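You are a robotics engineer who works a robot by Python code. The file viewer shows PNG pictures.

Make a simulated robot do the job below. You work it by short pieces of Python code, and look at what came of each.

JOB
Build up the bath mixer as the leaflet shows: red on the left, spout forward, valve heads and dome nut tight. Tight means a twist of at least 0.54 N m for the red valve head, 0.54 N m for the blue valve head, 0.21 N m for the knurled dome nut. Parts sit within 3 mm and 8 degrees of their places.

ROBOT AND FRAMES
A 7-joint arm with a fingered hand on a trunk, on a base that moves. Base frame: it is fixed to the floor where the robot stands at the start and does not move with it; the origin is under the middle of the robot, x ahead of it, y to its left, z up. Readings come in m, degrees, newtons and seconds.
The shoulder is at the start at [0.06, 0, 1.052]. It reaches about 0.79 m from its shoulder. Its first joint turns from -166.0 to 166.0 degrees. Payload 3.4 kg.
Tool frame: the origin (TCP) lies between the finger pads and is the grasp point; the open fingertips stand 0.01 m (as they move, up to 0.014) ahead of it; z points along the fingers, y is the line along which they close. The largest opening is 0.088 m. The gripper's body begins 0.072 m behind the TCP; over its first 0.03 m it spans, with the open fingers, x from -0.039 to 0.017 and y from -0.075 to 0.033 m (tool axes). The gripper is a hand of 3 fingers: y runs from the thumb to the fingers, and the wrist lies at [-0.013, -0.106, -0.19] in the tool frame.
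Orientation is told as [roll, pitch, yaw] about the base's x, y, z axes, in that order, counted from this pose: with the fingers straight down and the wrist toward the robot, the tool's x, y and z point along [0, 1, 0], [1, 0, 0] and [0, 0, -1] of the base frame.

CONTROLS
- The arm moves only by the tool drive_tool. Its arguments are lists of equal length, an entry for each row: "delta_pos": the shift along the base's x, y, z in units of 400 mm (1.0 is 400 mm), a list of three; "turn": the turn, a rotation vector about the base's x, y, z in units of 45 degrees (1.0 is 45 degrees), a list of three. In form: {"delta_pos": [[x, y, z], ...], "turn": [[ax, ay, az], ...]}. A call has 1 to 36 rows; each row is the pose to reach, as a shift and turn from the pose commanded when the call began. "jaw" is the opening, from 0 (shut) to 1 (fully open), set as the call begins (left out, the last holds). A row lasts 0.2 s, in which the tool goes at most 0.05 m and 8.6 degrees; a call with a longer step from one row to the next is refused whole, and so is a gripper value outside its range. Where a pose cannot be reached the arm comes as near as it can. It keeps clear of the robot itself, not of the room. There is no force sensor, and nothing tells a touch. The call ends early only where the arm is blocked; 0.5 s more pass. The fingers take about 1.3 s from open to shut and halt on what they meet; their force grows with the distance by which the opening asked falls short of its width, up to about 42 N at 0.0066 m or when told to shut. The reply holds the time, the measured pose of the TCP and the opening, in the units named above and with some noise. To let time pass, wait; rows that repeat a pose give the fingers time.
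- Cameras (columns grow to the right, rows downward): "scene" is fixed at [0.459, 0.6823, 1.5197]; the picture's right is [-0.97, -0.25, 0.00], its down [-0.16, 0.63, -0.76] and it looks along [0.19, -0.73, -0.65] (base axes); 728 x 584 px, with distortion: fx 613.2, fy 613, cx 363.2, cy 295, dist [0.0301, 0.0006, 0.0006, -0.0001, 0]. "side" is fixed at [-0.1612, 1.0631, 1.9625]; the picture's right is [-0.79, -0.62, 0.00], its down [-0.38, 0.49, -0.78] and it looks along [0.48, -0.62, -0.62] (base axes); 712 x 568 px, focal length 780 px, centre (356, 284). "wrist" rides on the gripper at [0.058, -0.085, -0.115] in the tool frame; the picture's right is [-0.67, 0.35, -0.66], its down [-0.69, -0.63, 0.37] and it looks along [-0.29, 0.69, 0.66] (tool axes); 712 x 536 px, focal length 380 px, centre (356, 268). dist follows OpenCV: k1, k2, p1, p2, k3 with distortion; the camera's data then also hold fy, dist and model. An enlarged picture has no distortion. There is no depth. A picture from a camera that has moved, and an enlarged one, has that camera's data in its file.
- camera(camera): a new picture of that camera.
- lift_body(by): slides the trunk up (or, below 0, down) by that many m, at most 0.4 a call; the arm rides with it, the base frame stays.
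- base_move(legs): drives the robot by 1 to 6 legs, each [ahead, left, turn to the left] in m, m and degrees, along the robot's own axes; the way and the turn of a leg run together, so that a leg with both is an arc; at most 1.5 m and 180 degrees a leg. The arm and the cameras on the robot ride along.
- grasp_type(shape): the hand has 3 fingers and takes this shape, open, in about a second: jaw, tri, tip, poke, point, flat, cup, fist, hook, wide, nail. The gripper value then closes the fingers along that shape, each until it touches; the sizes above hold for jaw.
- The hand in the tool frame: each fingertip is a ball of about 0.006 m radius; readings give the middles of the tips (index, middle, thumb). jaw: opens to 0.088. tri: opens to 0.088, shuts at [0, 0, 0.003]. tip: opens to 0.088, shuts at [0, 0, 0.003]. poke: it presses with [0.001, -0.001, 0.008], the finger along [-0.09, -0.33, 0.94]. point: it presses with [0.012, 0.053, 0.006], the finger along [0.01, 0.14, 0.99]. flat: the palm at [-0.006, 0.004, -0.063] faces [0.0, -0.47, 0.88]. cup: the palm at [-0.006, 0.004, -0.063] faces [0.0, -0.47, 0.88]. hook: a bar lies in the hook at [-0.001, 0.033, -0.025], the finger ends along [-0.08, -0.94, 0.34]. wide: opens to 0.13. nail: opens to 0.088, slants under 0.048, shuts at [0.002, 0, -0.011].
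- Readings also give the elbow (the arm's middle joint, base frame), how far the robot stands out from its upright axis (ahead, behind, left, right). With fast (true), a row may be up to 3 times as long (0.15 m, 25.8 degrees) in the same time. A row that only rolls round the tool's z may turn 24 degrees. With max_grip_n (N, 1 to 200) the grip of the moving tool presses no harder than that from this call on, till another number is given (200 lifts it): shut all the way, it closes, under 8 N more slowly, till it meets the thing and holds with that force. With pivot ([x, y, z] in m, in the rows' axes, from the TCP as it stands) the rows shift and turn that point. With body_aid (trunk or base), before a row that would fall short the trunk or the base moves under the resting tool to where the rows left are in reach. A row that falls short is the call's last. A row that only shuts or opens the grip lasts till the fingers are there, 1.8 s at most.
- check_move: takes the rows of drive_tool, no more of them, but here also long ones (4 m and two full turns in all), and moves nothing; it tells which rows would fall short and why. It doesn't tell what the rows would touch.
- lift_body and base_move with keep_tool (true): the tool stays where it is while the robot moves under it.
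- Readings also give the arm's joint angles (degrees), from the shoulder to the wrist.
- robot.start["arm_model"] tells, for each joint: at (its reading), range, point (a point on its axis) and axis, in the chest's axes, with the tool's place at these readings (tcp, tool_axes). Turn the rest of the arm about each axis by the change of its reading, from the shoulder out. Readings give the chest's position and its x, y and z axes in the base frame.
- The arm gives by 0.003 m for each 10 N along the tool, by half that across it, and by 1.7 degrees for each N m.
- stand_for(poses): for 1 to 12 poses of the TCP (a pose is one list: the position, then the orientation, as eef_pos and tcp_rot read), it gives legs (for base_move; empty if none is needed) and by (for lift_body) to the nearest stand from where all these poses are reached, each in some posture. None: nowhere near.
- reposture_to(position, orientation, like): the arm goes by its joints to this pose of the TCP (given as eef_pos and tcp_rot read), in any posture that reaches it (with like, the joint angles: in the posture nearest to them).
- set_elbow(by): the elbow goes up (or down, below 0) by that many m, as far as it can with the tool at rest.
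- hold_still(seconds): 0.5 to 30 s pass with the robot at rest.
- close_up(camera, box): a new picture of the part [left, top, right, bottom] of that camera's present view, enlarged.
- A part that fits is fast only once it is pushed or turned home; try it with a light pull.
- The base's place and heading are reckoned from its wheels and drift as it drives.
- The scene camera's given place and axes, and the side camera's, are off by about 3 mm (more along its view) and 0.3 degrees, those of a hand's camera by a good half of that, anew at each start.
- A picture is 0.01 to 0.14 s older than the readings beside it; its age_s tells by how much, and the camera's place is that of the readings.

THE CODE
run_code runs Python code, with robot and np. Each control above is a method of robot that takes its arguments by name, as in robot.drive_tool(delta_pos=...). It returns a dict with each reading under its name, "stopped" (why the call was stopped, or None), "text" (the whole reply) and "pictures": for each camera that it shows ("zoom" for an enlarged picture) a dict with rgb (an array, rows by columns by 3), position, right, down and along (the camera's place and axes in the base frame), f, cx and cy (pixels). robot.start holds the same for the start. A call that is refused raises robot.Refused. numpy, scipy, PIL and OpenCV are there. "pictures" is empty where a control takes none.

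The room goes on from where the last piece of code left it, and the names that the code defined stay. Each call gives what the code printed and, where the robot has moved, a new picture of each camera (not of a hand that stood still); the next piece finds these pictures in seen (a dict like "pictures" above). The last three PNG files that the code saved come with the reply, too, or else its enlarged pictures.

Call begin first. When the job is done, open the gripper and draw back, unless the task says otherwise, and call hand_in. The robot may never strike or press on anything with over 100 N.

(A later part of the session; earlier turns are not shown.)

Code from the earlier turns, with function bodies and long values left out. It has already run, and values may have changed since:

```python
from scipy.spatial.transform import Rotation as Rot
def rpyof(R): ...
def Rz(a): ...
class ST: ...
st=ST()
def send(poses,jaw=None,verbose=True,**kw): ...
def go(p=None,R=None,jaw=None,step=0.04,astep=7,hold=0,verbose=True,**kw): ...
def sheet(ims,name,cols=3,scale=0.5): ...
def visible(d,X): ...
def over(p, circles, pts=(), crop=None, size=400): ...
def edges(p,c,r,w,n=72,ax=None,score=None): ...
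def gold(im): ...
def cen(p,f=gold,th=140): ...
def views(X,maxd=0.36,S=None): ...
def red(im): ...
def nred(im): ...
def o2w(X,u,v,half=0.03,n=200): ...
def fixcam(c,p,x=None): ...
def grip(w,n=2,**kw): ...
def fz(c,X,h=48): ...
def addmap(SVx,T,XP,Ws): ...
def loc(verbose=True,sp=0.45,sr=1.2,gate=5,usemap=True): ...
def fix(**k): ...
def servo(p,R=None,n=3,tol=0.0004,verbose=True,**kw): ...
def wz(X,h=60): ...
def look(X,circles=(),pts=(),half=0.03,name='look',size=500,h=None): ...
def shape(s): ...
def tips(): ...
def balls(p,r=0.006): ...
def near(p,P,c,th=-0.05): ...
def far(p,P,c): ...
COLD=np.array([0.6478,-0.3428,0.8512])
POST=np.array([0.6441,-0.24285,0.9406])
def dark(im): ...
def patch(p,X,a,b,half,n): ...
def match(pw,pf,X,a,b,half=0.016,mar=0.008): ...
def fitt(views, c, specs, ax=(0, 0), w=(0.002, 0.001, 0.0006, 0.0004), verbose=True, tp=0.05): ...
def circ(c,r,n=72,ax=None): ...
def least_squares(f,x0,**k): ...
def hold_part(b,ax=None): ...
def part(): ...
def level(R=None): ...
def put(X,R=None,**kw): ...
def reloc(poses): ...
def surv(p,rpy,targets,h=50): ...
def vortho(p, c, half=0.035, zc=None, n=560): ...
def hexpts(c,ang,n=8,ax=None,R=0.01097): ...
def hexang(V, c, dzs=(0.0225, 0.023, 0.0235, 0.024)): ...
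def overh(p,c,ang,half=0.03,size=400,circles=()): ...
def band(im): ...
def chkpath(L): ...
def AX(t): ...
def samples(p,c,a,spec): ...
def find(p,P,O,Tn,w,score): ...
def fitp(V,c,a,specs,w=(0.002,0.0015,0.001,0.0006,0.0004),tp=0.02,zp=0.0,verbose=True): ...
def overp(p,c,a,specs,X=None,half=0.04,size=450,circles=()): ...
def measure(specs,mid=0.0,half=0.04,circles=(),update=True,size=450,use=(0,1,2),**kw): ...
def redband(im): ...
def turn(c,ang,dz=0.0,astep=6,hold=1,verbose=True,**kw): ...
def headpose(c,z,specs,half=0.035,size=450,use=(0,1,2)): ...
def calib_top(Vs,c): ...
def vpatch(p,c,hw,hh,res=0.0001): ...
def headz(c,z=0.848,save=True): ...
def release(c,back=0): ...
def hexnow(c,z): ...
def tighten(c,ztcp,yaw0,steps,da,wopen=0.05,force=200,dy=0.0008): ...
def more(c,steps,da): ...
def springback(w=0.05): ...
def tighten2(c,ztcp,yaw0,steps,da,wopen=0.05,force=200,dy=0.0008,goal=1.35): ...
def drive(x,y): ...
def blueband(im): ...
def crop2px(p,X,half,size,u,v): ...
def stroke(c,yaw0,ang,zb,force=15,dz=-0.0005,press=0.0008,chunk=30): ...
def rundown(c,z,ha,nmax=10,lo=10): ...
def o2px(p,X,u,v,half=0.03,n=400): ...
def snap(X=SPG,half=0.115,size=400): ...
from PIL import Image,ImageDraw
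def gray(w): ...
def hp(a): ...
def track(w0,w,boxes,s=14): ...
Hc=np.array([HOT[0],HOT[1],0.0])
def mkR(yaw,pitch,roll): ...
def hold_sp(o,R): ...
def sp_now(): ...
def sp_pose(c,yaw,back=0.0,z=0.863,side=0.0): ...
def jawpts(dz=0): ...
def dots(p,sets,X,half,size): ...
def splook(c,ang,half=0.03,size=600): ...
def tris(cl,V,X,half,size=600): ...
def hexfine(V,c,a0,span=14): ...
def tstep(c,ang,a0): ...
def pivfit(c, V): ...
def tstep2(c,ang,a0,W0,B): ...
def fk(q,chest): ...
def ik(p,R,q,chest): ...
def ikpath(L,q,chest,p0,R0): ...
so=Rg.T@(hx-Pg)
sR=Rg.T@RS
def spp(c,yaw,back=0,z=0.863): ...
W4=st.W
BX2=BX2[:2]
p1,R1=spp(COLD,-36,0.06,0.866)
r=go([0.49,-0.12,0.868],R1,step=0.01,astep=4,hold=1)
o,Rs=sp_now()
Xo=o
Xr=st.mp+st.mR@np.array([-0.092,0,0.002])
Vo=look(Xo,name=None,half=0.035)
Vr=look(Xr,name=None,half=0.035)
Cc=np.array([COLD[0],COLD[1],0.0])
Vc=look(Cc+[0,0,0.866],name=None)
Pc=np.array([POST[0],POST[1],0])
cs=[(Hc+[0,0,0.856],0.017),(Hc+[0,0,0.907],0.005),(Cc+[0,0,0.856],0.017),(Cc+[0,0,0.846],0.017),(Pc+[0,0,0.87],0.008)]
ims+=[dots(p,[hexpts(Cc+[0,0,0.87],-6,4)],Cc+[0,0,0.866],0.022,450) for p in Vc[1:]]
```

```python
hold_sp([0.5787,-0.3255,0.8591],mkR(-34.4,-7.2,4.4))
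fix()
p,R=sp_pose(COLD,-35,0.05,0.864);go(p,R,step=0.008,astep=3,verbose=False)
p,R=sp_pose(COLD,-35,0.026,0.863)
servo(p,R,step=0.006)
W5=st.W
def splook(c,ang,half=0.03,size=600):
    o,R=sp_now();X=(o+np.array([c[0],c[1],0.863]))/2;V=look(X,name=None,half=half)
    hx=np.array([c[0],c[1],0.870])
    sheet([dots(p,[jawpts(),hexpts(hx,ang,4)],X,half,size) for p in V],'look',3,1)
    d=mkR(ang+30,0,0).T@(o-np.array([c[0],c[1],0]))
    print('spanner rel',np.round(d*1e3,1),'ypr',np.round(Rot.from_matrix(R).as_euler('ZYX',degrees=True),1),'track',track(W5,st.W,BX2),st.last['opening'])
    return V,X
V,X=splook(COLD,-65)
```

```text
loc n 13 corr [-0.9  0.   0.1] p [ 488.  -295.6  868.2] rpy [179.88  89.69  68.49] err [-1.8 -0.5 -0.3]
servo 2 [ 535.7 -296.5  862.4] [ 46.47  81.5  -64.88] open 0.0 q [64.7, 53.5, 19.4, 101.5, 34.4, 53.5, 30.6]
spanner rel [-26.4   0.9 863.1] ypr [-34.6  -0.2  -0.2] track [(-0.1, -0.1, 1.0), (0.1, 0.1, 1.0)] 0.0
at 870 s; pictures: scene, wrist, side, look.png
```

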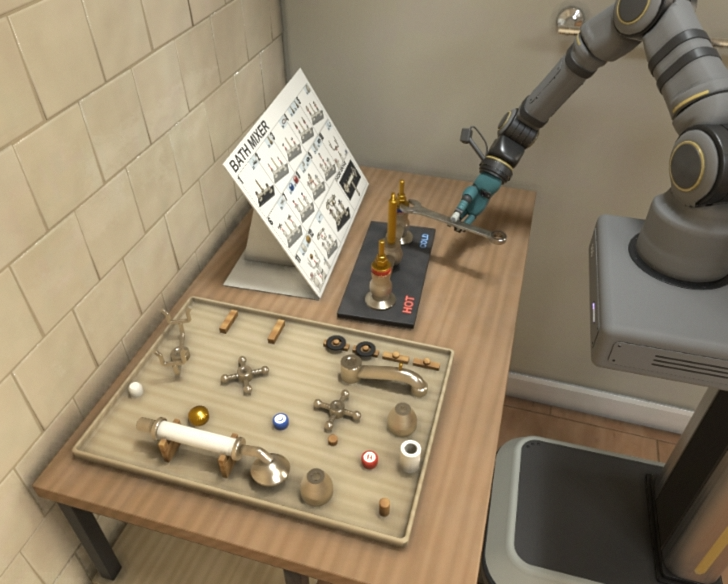

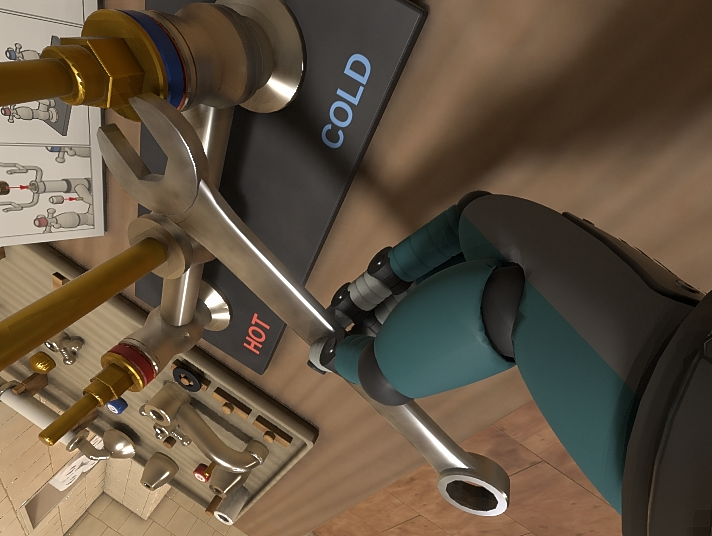

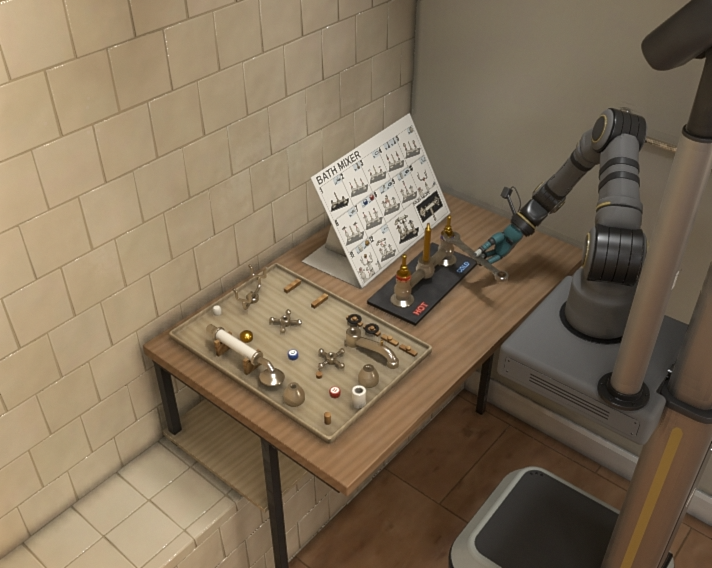

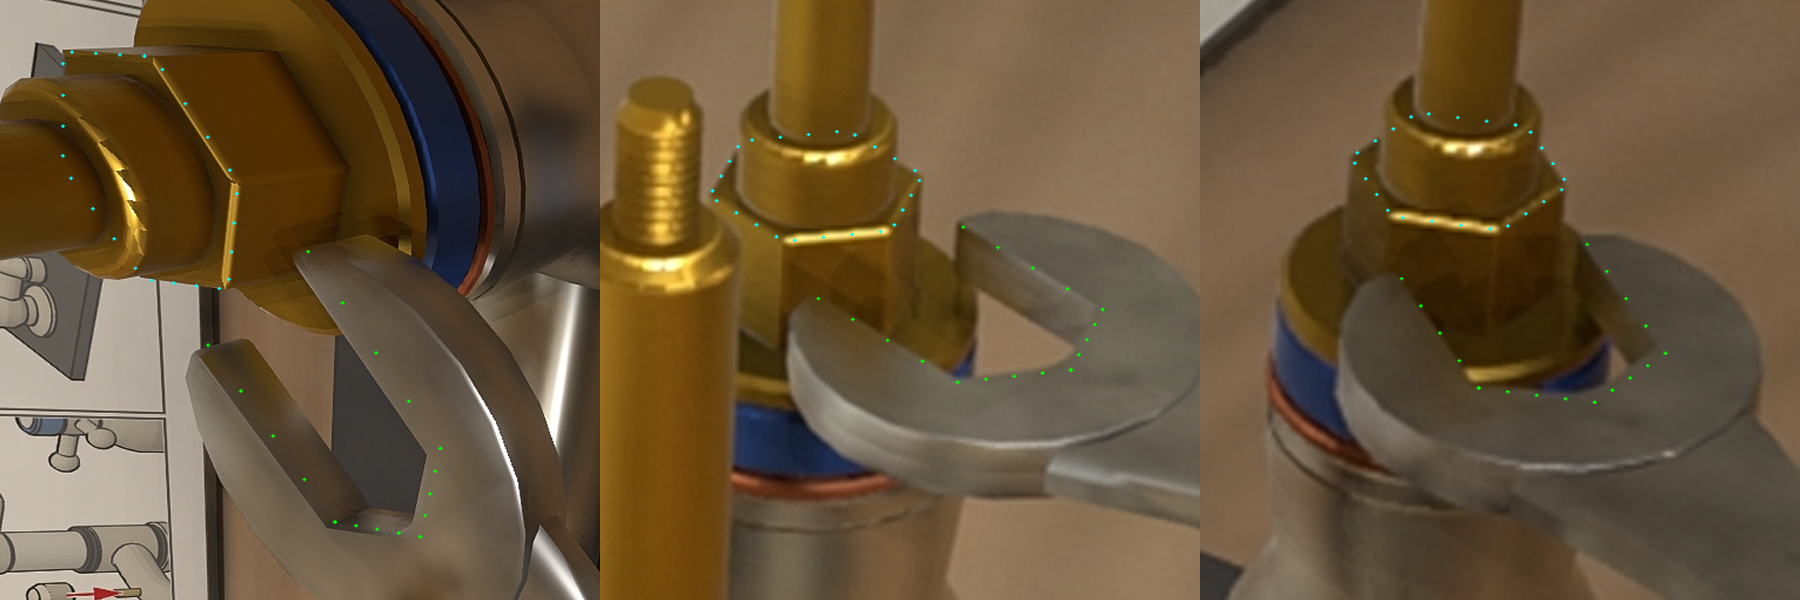

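```python
o_=tris({'A':[(294,256),(364,223),(383,238)],'C':[(427,455),(500,310),(461,351)],'E':[(329,528),(354,381),(277,386)],'B':[(197,352),(210,298),(193,277)],'h145':[(225,289),(288,231),(298,229)],'h205':[(235,182),(321,176),(366,182)]},V,X,0.03)
Rj=mkR(-35,0,0)
for k,P in o_.items(): print(k,np.round(Rj.T@(P-Cc)*1e3,1))
```

```text
A [ 632.8 -342.7  868.2] [0.0003, 0.0003, 0.0] [ 632.5 -342.1  868.5]
C [ 616.5 -331.1  867.9] [0.0005, 0.0003, 0.0003] [ 616.6 -331.7  867.3]
E [ 627.7 -314.9  867.6] [0.0001, 0.0002, 0.0003] [ 628.2 -316.2  866.7]
B [ 644.6 -325.8  867.7] [0.0001, 0.0001, 0.0002] [ 644.9 -326.7  867.1]
h145 [ 639.  -336.4  870. ] [0.0, 0.0001, 0.0001] [ 639.2 -336.8  869.7]
h205 [ 638.  -347.4  870.1] [0.0, 0.0002, 0.0002] [ 638.  -347.5  870. ]
A [-12.3  -8.6 868.2]
C [-32.3  -8.3 867.9]
E [-32.4  11.3 867.6]
B [-12.4  12.1 867.7]
h145 [-10.9   0.2 870. ]
h205 [ -5.4  -9.4 870.1]
at 870 s; pictures: none, as the robot has not moved
```

```python
hold_sp(Cc+Rj@[-0.0267,0.0013,0.8638],mkR(-34.3,0,0))
p,R=sp_pose(COLD,-35,0.0225,0.863);servo(p,R,step=0.002,tol=0.0005)
print(np.round(Rj.T@(sp_now()[0]-Cc)*1e3,1))
p,R=sp_pose(COLD,-35,0.014,0.863);go(p,R,step=0.0015,hold=2);loc()
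V,X=splook(COLD,-65)
```

```text
servo 2 [ 539.  -299.4  861.2] [ 46.19  81.54 -66.12] open 0.0 q [64.7, 53.9, 19.3, 101.0, 34.9, 53.2, 31.0]
[-21.9  -0.8 862.5]
t=873.5 pos=[ 0.5466 -0.3041  0.862 ] rot=[ 49.3  81.4 -62.4] open=0.0 stop=None q=[64.1, 55.1, 19.1, 98.4, 34.5, 54.6, 31.5]
loc n 30 corr [-1.2  0.1 -0.2] p [ 545.1 -304.1  861.2] rpy [ 49.67  81.37 -62.12] err [-0.7 -0.4 -0.4]
spanner rel [-14.5  -0.2 863.4] ypr [-34.7  -0.3   0.4] track [(1.1, 1.2, 0.59), (-0.3, 0.1, 0.99)] 0.0
at 874 s; pictures: scene, wrist, side, look.png
```

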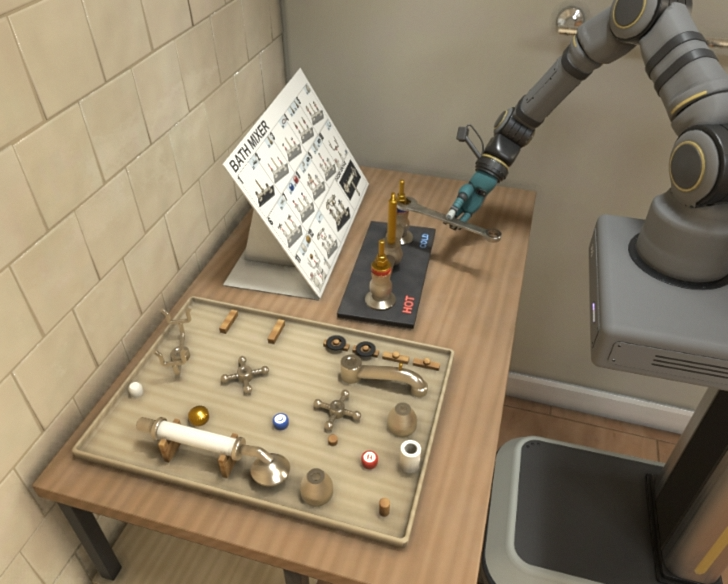

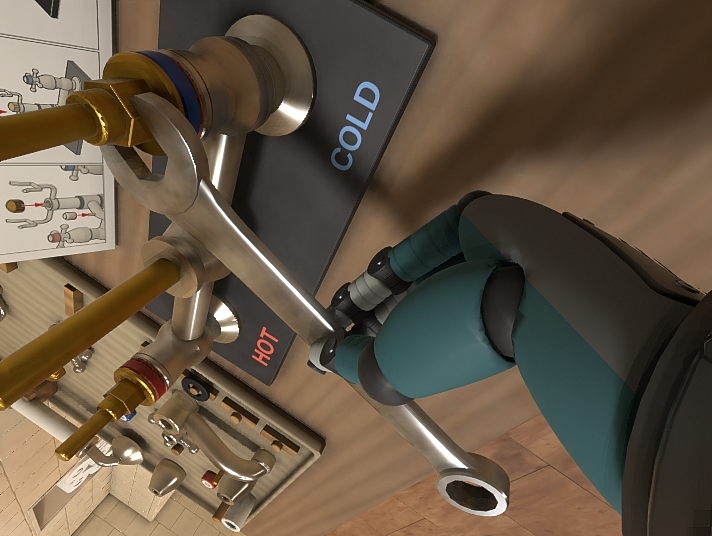

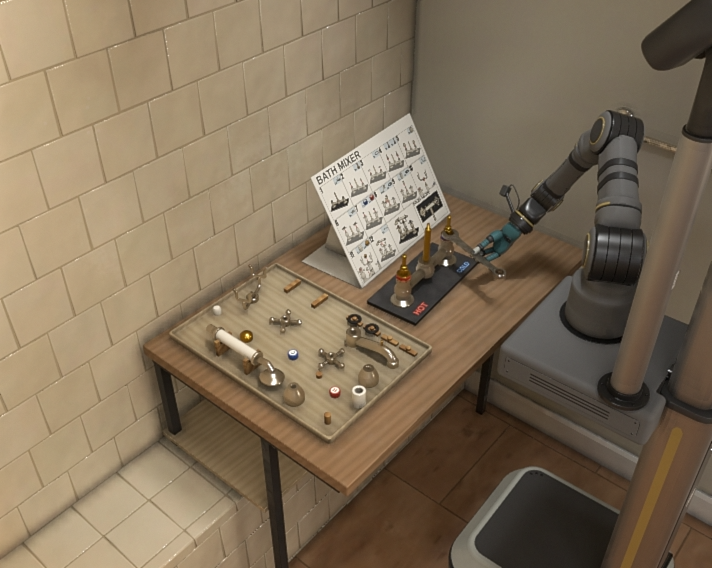

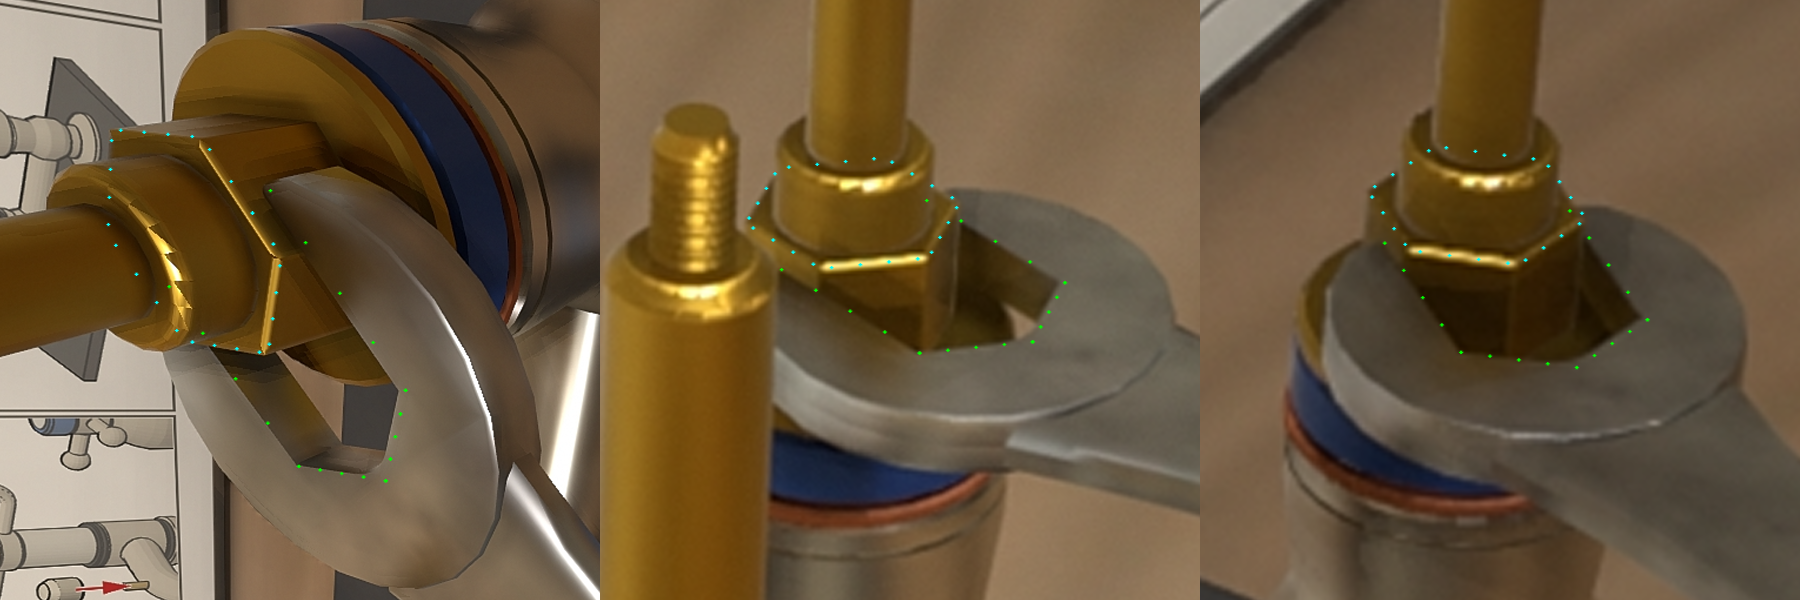

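```python
p,R=sp_pose(COLD,-35,0.003,0.863);go(p,R,step=0.0015,hold=2);loc()
V,X=splook(COLD,-65)
LOG=[];ANG=[0]
def tstepc(ang,a0):
    if ang: r=turn(COLD,ang,astep=1,hold=2,verbose=False);ANG[0]+=ang
    loc(verbose=False);Xh=Cc+[0,0,0.866];V=look(Xh,name=None,half=0.025)
    hx=hexfine(V[1:],COLD,a0);e=st.mR.T@(st.mp-st.p);ea=Rot.from_matrix(st.mR@st.R.T).as_rotvec(degrees=True)
    print('turned %.1f'%ANG[0],'hex',np.array(hx),'lag(tool)',np.round(e*1e3,1),'rot',np.round(ea,2),'trk',track(W5,st.W,[(467,478,20)],s=25),st.last['fingertips'])
    LOG.append([over(p,(),crop=(Xh,0.022),size=300) for p in V]);return np.mean(hx),e
a,e=tstepc(0,-5)
for i in range(3): a,e=tstepc(-3,a)
sheet([l[k] for k in range(3) for l in LOG[-4:]],'look2',4,1)
```

```text
t=875.7 pos=[ 0.5566 -0.3089  0.8622] rot=[ 49.2  81.4 -62.5] open=0.0 stop=None q=[63.0, 56.2, 18.9, 95.5, 34.2, 55.6, 32.8]
loc n 33 corr [-0.2  0.2 -0.1] p [ 554.9 -309.8  862.1] rpy [ 49.56  81.38 -62.26] err [0.1 0.2 0.5]
spanner rel [ -3.2   0.7 864.2] ypr [-34.7  -0.3   0.3] track [(2.1, -0.1, 0.42), (-1.7, 0.3, 0.97)] 0.0
turned 0.0 hex [-4.75 -5.  ] lag(tool) [ 0.1 -0.6  0.2] rot [ 0.11 -0.46  0.25] trk [(-1.7, 0.3, 0.97)] [[0.0046, 0.0037, 0.0024], [-0.0089, 0.0031, 0.0028], [0.0015, -0.0078, 0.0013]]
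turned -3.0 hex [-4.875 -5.125] lag(tool) [-0.2 -0.9 -0.3] rot [ 0.14 -0.42  0.09] trk [(0.2, 0.8, 0.95)] [[0.0046, 0.0037, 0.0024], [-0.0089, 0.0031, 0.0028], [0.0015, -0.0078, 0.0013]]
turned -6.0 hex [-4.75 -9.  ] lag(tool) [-0.2 -0.3 -1.6] rot [ 0.2  -0.42  0.32] trk [(2.3, -0.3, 0.91)] [[0.0046, 0.0037, 0.0024], [-0.0096, 0.0027, 0.0028], [0.0015, -0.0078, 0.0013]]
turned -9.0 hex [-10.625 -10.625] lag(tool) [-0.5 -0.3 -1.9] rot [-0.02 -0.23  0.05] trk [(4.2, -0.8, 0.84)] [[0.0046, 0.0037, 0.0024], [-0.0096, 0.0027, 0.0028], [0.0015, -0.0078, 0.0013]]
at 879 s; pictures: scene, wrist, side, look.png, look2.png
```

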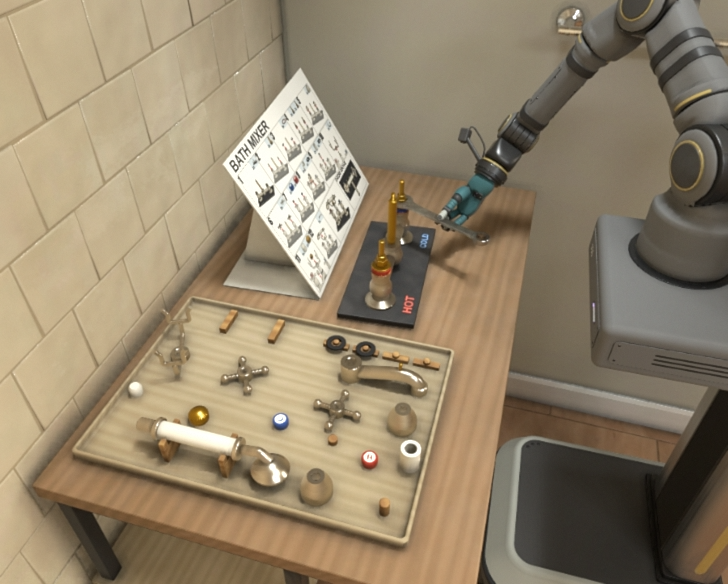

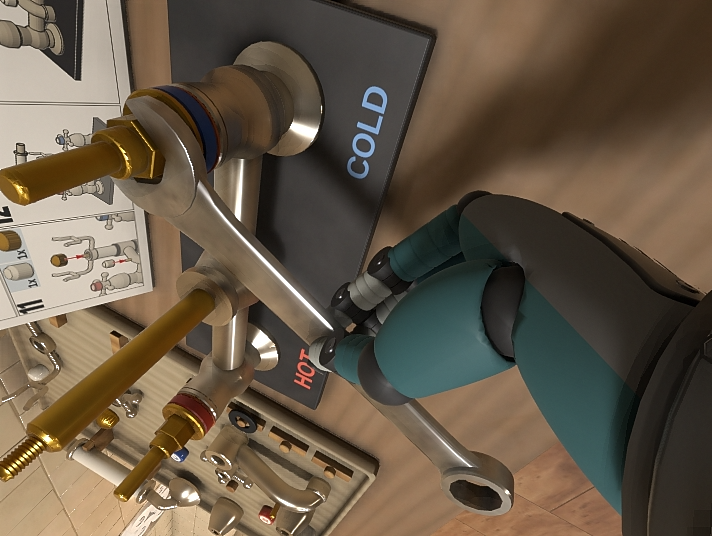

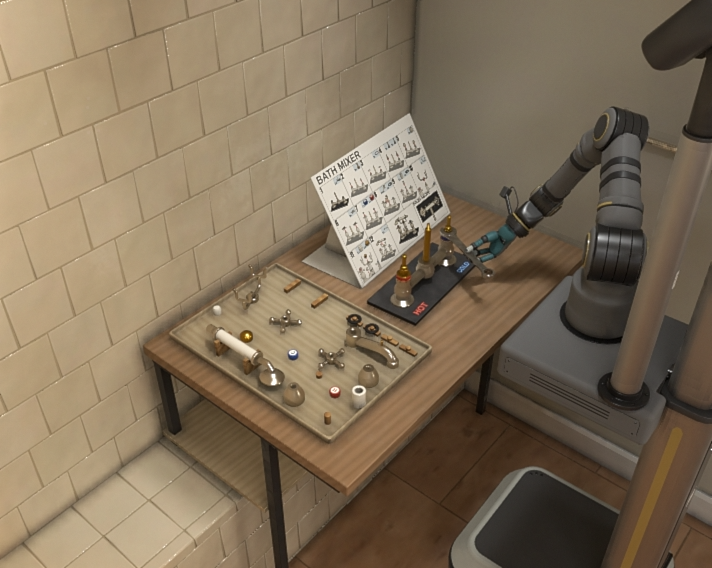

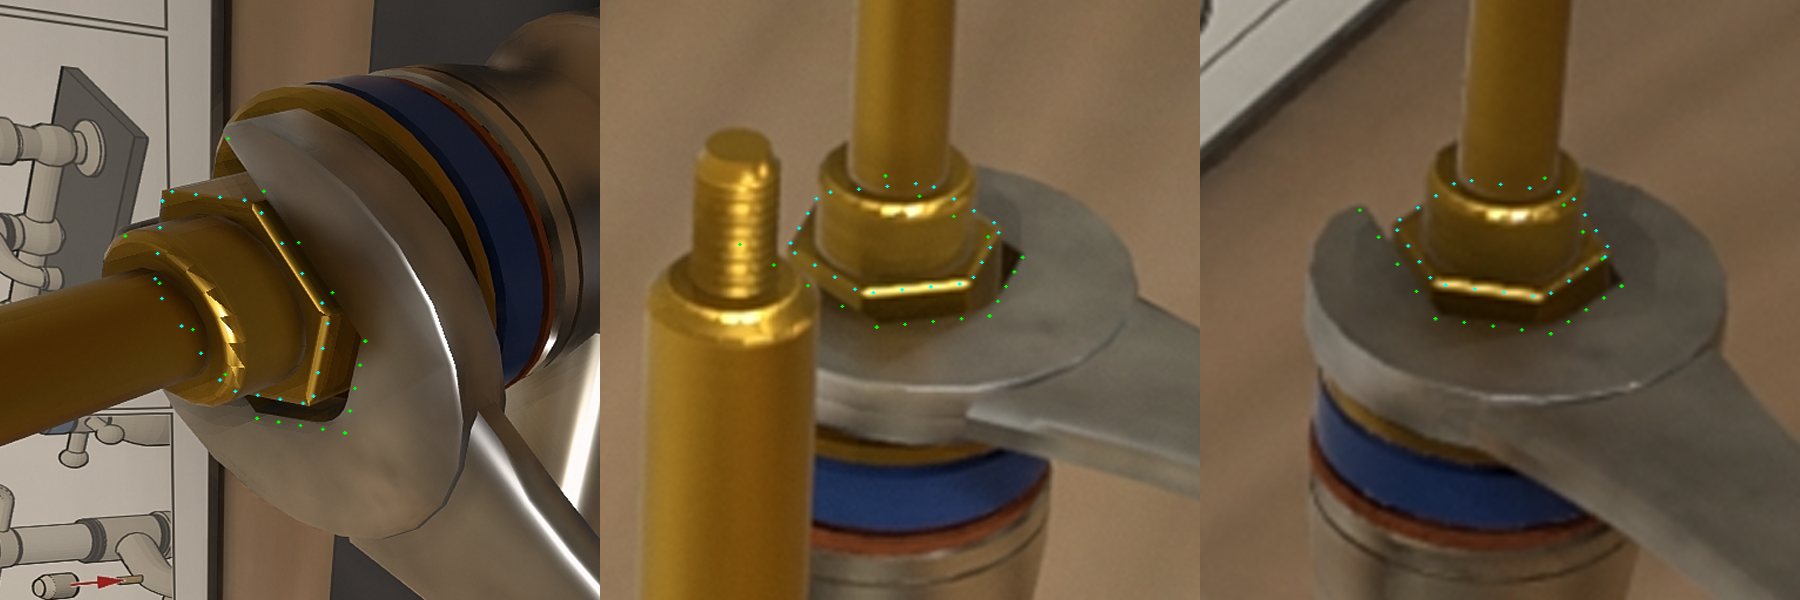

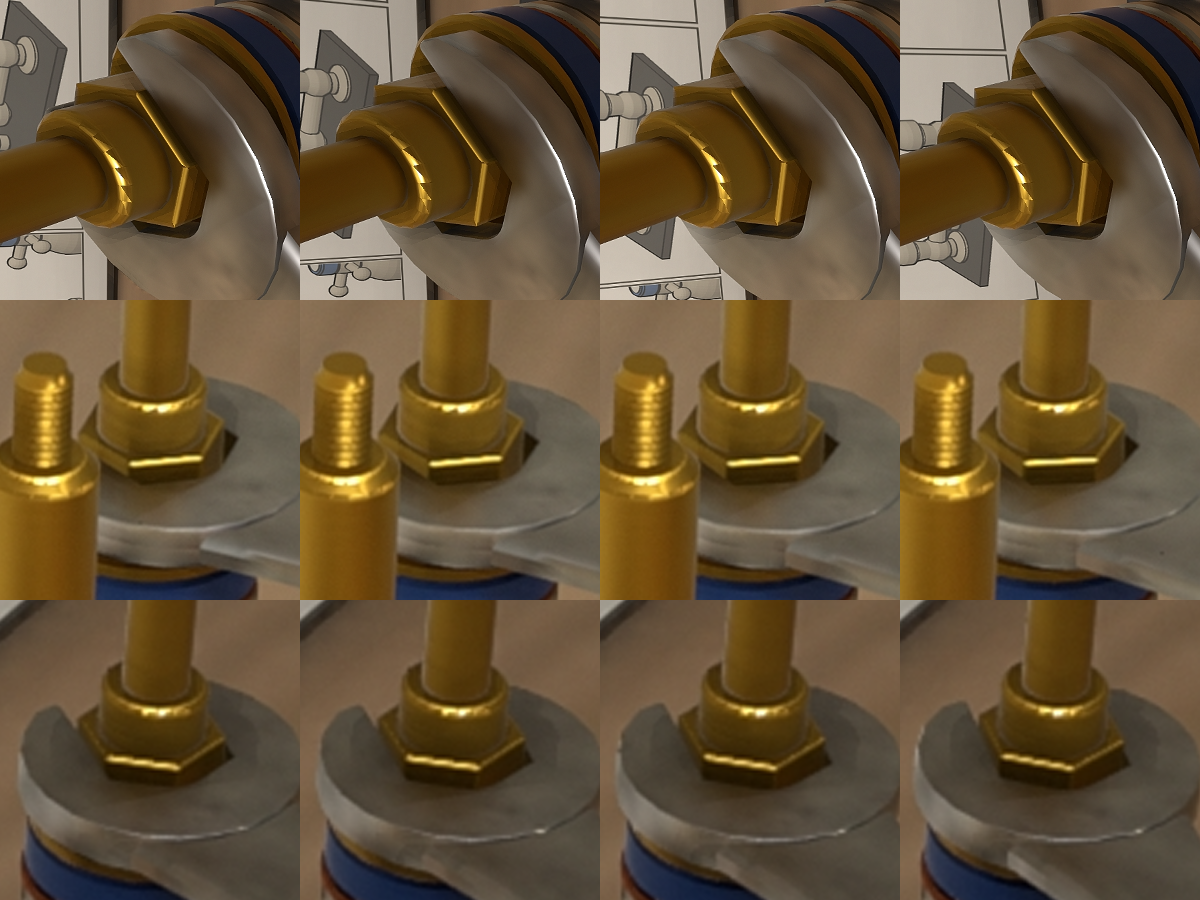

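```python
for i in range(7):
    a,e=tstepc(-3 if e[2]>-0.0035 else -2,a)
    if e[2]<-0.0055: break
sheet([l[k] for k in range(3) for l in LOG[-4:]],'look2',4,1)
```

```text
turned -12.0 hex [-15.875 -14.875] lag(tool) [-0.1 -0.4 -2.5] rot [-0.14 -0.4   0.23] trk [(5.4, 0.1, 0.75)] [[0.0046, 0.0037, 0.0024], [-0.0096, 0.0027, 0.0028], [0.0015, -0.0078, 0.0013]]
turned -15.0 hex [-15.875 -16.125] lag(tool) [ 0.3  0.2 -3.1] rot [-0.28 -0.4   0.26] trk [(8.3, -0.4, 0.72)] [[0.0046, 0.0037, 0.0024], [-0.0096, 0.0027, 0.0028], [0.0015, -0.0078, 0.0013]]
turned -18.0 hex [-18.25 -16.5 ] lag(tool) [ 0.1  0.4 -4.1] rot [-0.37 -0.43  0.18] trk [(9.7, -1.2, 0.67)] [[0.0046, 0.0037, 0.0024], [-0.0096, 0.0027, 0.0028], [0.0015, -0.0078, 0.0013]]
turned -20.0 hex [-20.375 -20.625] lag(tool) [ 0.1  0.8 -5. ] rot [-0.21 -0.37  0.43] trk [(10.6, -2.3, 0.69)] [[0.0046, 0.0037, 0.0024], [-0.0096, 0.0027, 0.0028], [0.0015, -0.0078, 0.0013]]
turned -22.0 hex [-23.25 -20.75] lag(tool) [ 0.1  0.4 -5.1] rot [-0.31 -0.39  0.16] trk [(11.6, -1.6, 0.61)] [[0.0046, 0.0037, 0.0024], [-0.0096, 0.0027, 0.0028], [0.0003, -0.0082, 0.0017]]
turned -24.0 hex [-23.25 -22.  ] lag(tool) [ 0.4  0.2 -4.9] rot [ 0.01 -0.2   0.38] trk [(11.4, -2.1, 0.64)] [[0.0046, 0.0037, 0.0024], [-0.0096, 0.0027, 0.0028], [0.0003, -0.0082, 0.0017]]
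turned -26.0 hex [-24.875 -27.125] lag(tool) [ 0.4  0.3 -6. ] rot [-0.22 -0.24  0.03] trk [(14.8, -2.1, 0.6)] [[0.0046, 0.0037, 0.0024], [-0.0096, 0.0027, 0.0028], [0.0003, -0.0082, 0.0017]]
at 886 s; pictures: scene, wrist, side, look2.png
```

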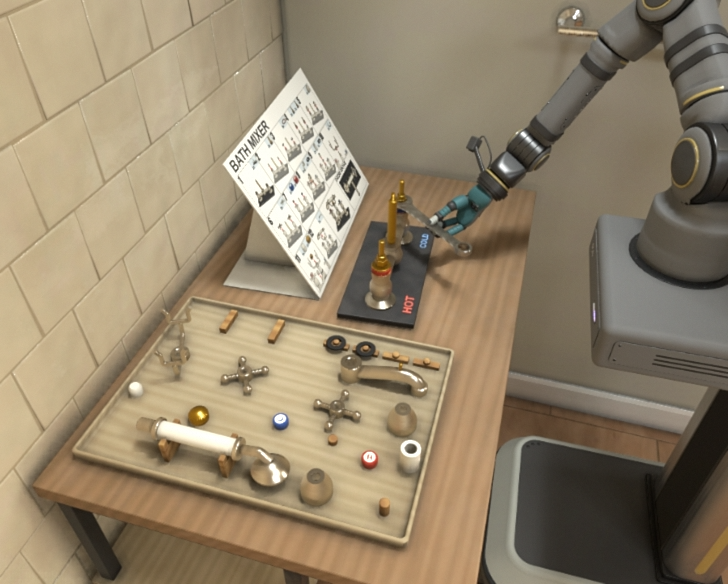

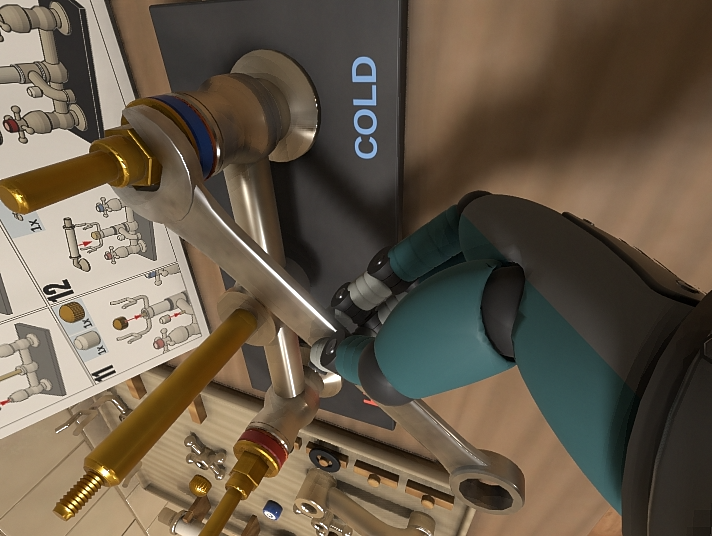

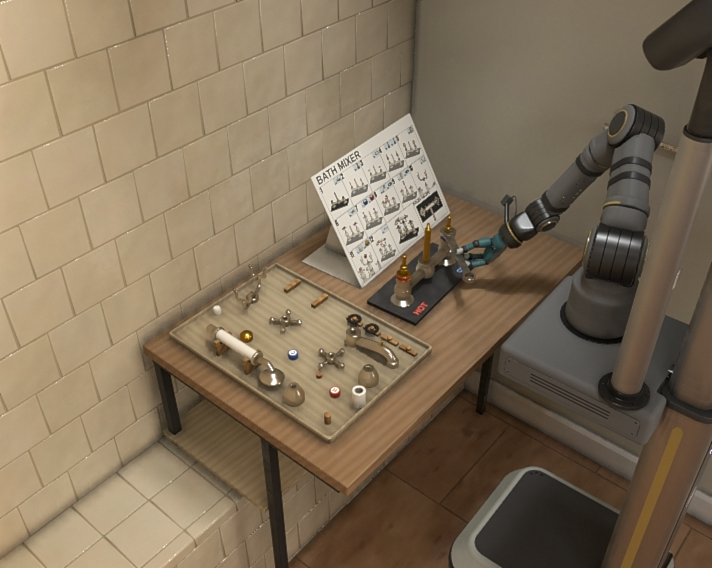

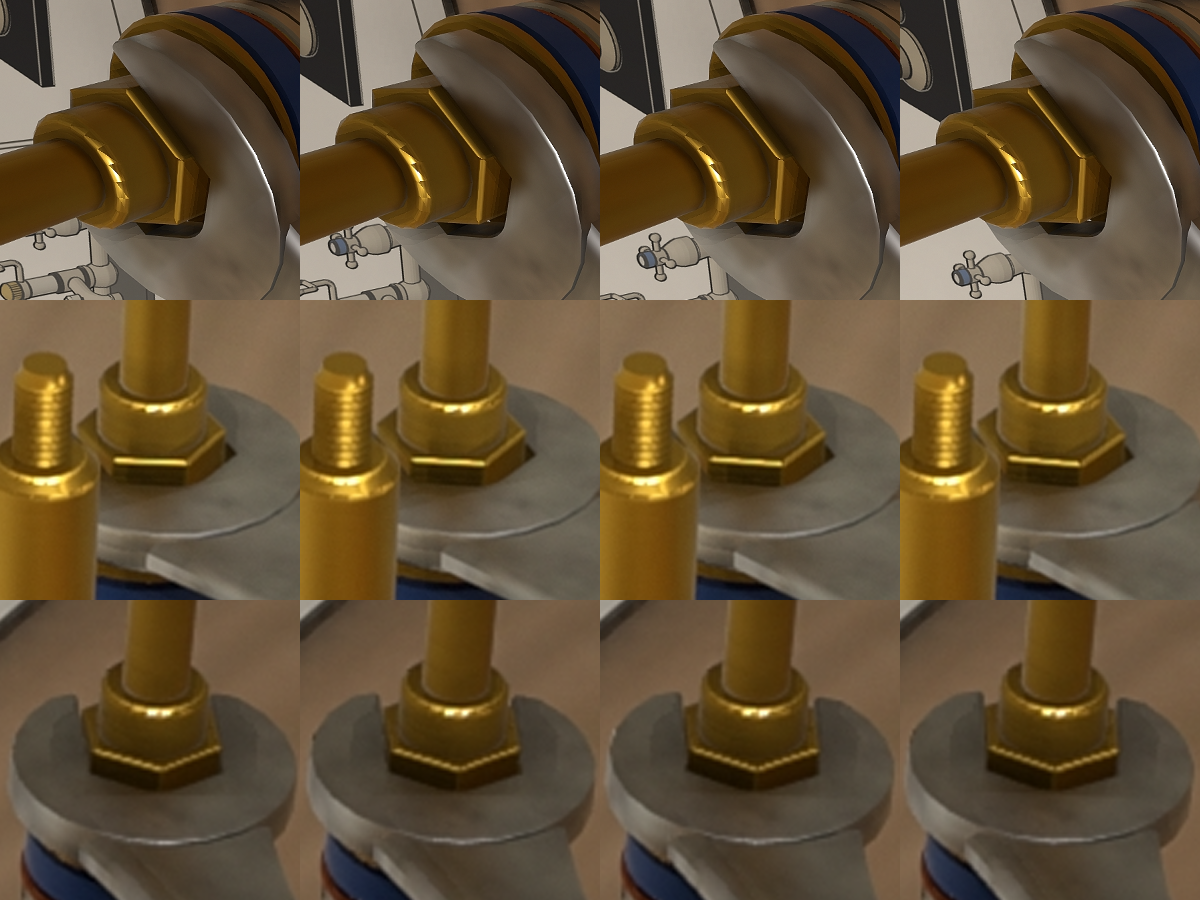

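```python
a,e=tstepc(3,a)
a,e=tstepc(1.5,a)
a,e=tstepc(1,a)
V,X=splook(COLD,-85)
```

```text
turned -23.0 hex [-25. -27.] lag(tool) [-0.3 -0.4 -2. ] rot [-0.2  -0.07  0.09] trk [(4.3, -1.8, 0.63)] [[0.0046, 0.0037, 0.0024], [-0.0079, 0.003, 0.0031], [0.0007, -0.008, 0.0017]]
turned -21.5 hex [-25. -27.] lag(tool) [-0.2 -0.4 -0. ] rot [-0.14  0.01  0.08] trk [(1.2, -1.8, 0.64)] [[0.0046, 0.0037, 0.0024], [-0.0079, 0.003, 0.0031], [0.0007, -0.008, 0.0017]]
turned -20.5 hex [-25.   -27.25] lag(tool) [-1.7  0.1  0.3] rot [-0.09 -0.07  0.13] trk [(1.1, -3.1, 0.67)] [[0.0046, 0.0037, 0.0024], [-0.0093, 0.003, 0.0037], [-0.0001, -0.0084, 0.0025]]
spanner rel [ -4.8   0.1 862.8] ypr [-55.4  -0.1   0. ] track [(-0.9, 1.3, 0.46), (1.1, -3.1, 0.67)] 0.0
at 889 s; pictures: scene, wrist, side, look.png
```

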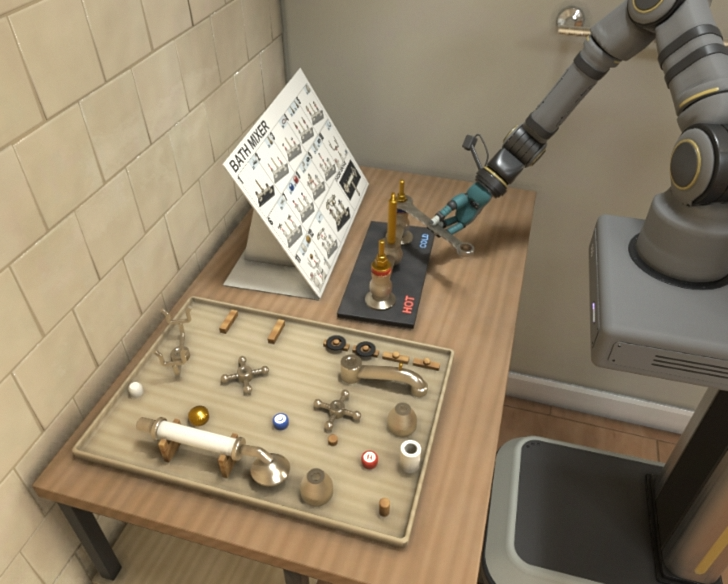

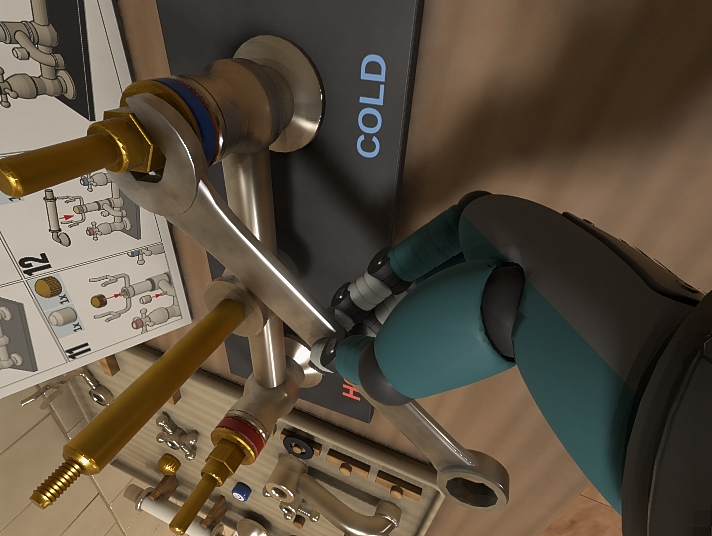

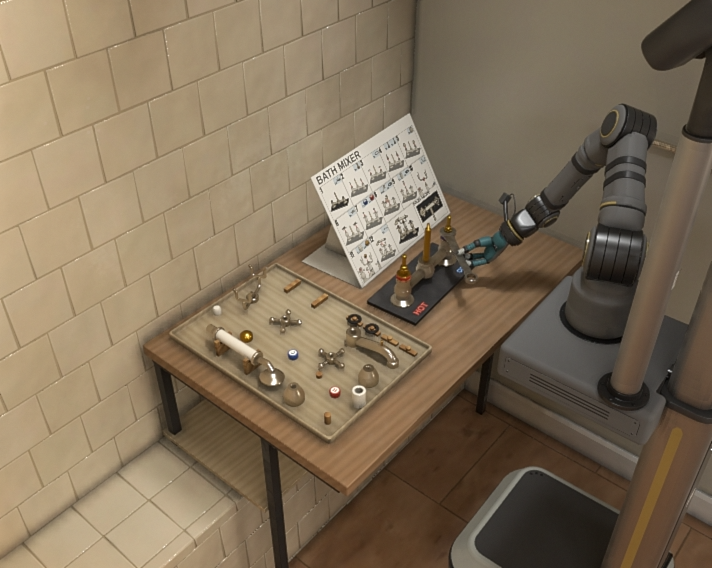

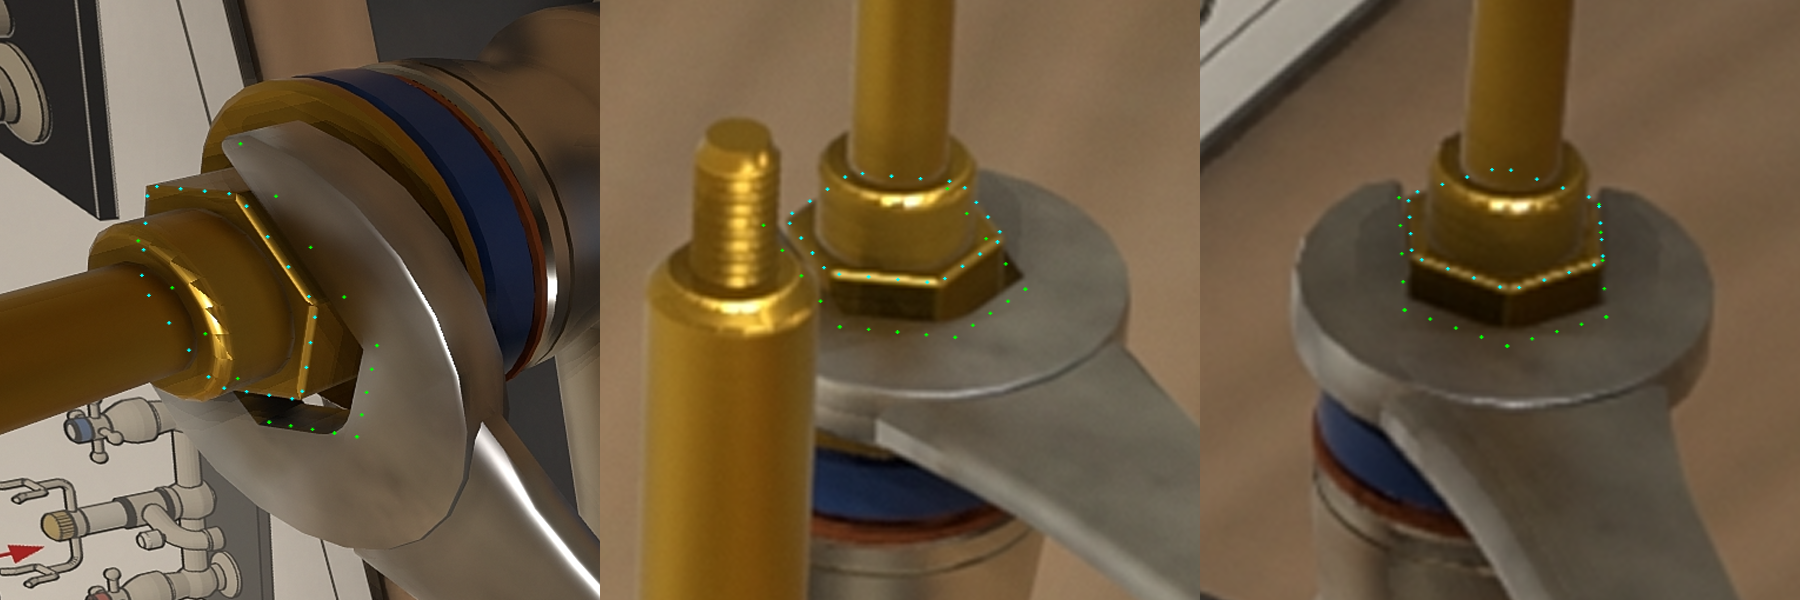

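```python
dj=mkR(-55.5,0,0)@[1,0,0];W6=st.W
for i in range(7):
    go(st.p-dj*0.0035,step=0.0012,hold=1,verbose=False);loc(verbose=False)
    e=st.mR.T@(st.mp-st.p);t=track(W6,st.W,[(467,478,20)],s=20)[0];print(i,np.round(e*1e3,1),t)
    if e[0]>0.002 or np.hypot(t[0],t[1])>6: break
V,X=splook(COLD,-85)
```

```text
0 [-1.4 -0.7  0. ] (1.2, -0.1, 0.96)
1 [-0.5 -0.1 -1.1] (1.8, -0.7, 0.92)
2 [-0.3  0.  -0.7] (0.9, 2.2, 0.97)
3 [-0.5  0.3 -1. ] (1.4, 2.2, 0.94)
4 [-0.6 -0.5 -0.2] (0.8, 2.1, 0.97)
5 [-0.7 -0.5 -0.9] (0.9, 2.1, 0.98)
6 [-1.1 -0.5 -0.1] (0.9, 2.2, 0.97)
spanner rel [-28.6   0.  863.4] ypr [-55.5  -0.1  -0. ] track [(0.1, 1.8, 0.5), (1.4, -0.9, 0.66)] 0.0
at 896 s; pictures: scene, wrist, side, look.png
```

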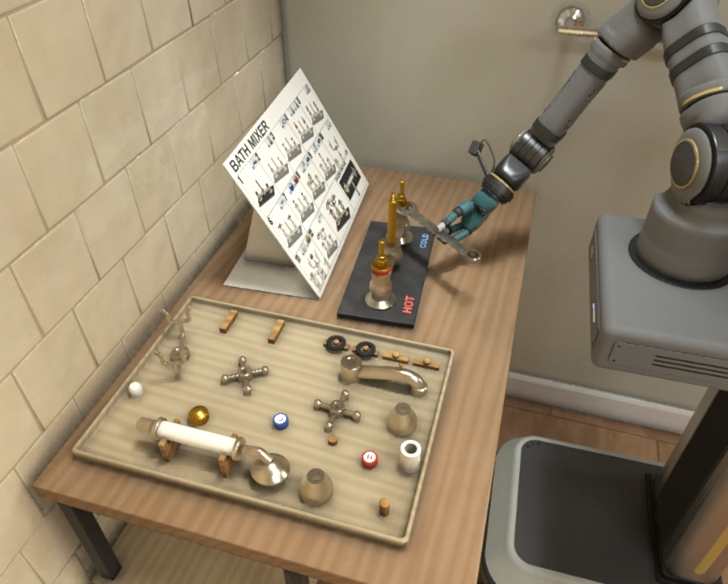

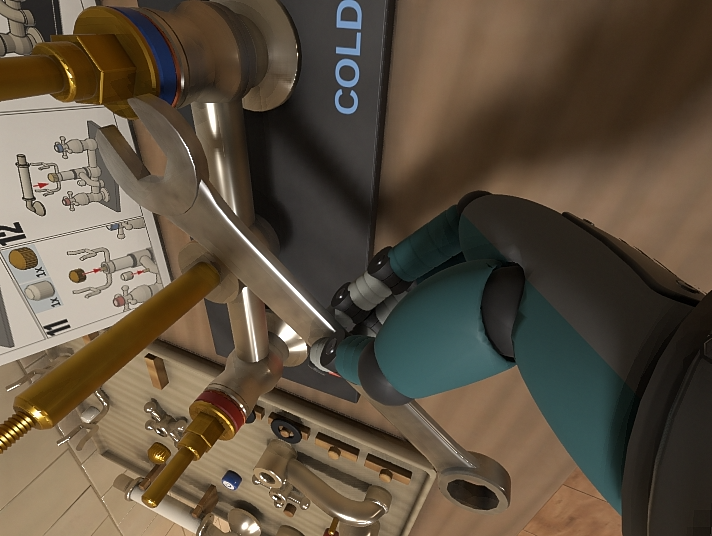

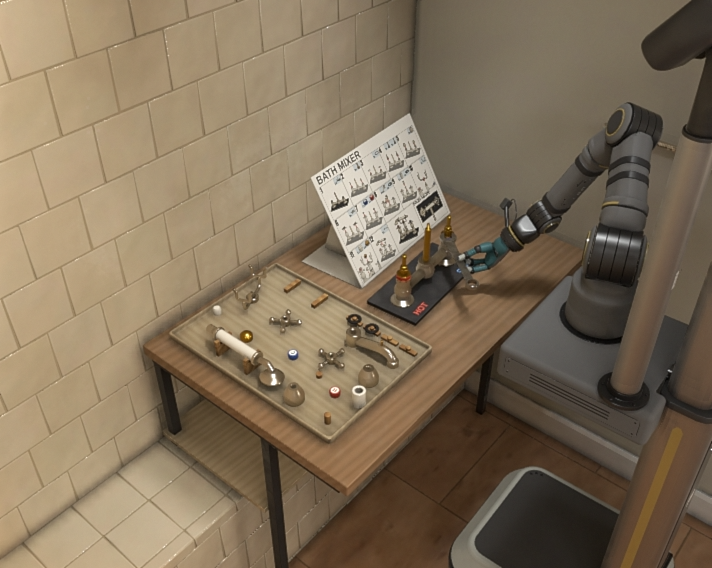

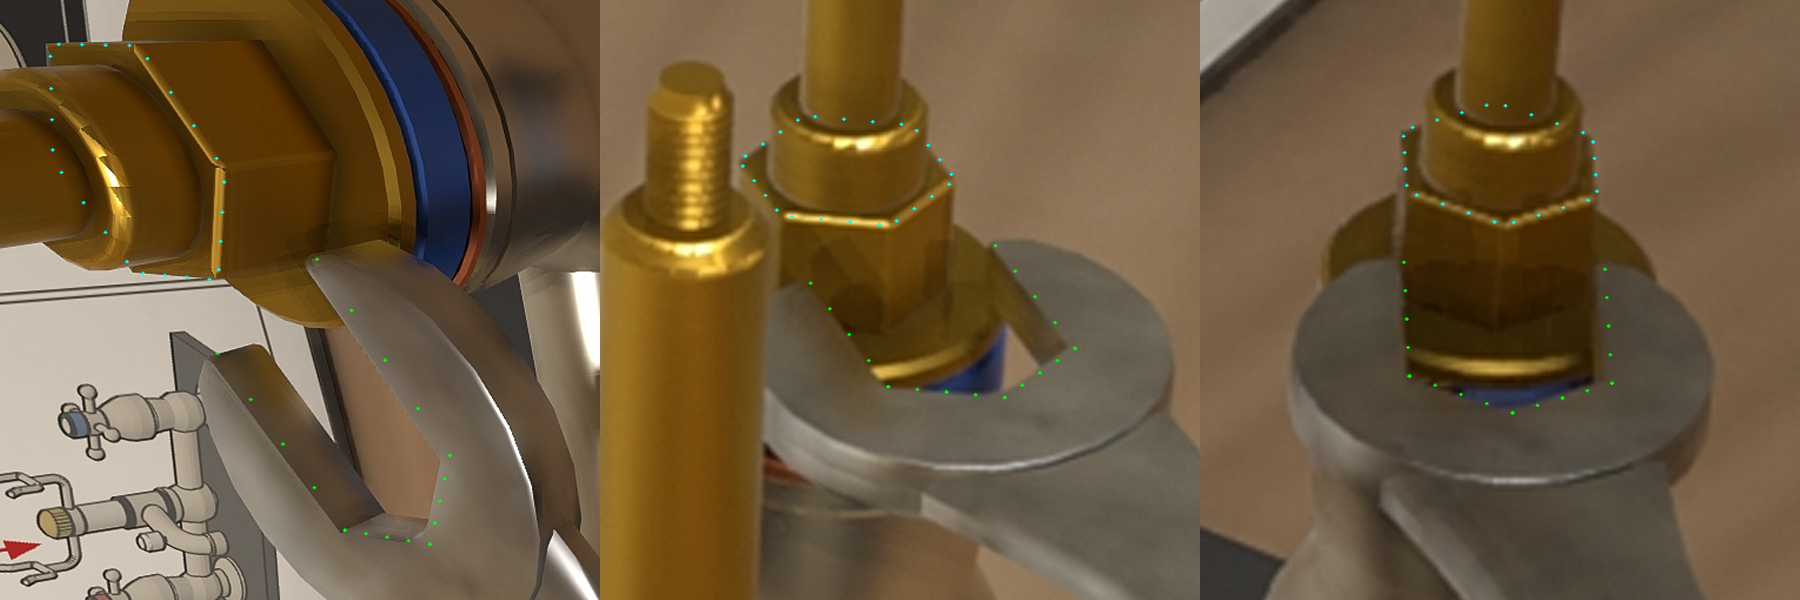

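```python
def sp_pose2(hexc,hyaw,phi):
    Rh=Rz(hyaw)@Rot.from_euler('x',-90-phi,degrees=True).as_matrix();Rs=Rh@Rz(-15);R=Rs@st.sR.T;return np.array(hexc)-R@st.so,R
go(st.p-dj*0.012+[-0.02,0,0],step=0.006,verbose=False)
go([0.49,-0.29,0.868],R1,step=0.012,astep=4,verbose=False)
pv,Rv=sp_pose2([0.585,-0.29,0.87],-1.75,0);print(pv,rpyof(Rv))
r=go(pv,Rv,step=0.012,astep=4,hold=1);loc();print(track(W6,st.W,[(467,478,20)],s=20),r['elbow'])
drive(0.1232,0.018)
r=go([0.55,-0.032,0.87],step=0.02,hold=1);loc();print(track(W6,st.W,[(467,478,20)],s=20),r['elbow'])
Image.fromarray(st.W['rgb']).resize((356,268)).save('w.png')
```

```text
[ 0.4893 -0.2885  0.8718] [  1.7373  -6.0624 -85.7764]
t=905.5 pos=[ 0.4892 -0.2868  0.8738] rot=[  1.3  -5.7 -85.4] open=0.0 stop=None q=[-44.0, 35.2, -45.8, 135.3, -49.1, 24.6, 136.1]
loc n 0 corr [0. 0. 0.] p [ 488.9 -287.1  873.4] rpy [  1.35  -5.71 -85.54] err [-0.4  1.4  1.5]
[(13.2, 3.8, 0.33)] [0.3249, -0.0555, 1.311]
t=907.2 pos=[ 0.492  -0.1112  0.8731] rot=[  1.4  -5.8 -85.4] open=0.0 stop=None q=[-43.9, 35.3, -45.7, 135.2, -49.1, 24.6, 136.0] [0.1271, 0.0167, 0.0]
t=908.8 pos=[ 0.5496 -0.0308  0.8708] rot=[  1.4  -5.8 -85.4] open=0.0 stop=None q=[-43.2, 38.9, -33.5, 119.7, -36.3, 39.3, 131.3]
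loc n 14 corr [-0.7  0.4 -0.3] p [549.2 -30.8 870.6] rpy [  1.31  -5.79 -85.52] err [-0.8  1.2  0.6]
[(16.7, 0.9, 0.34)] [0.3337, 0.1319, 1.2963]
at 909 s; pictures: scene, wrist, side, w.png
```

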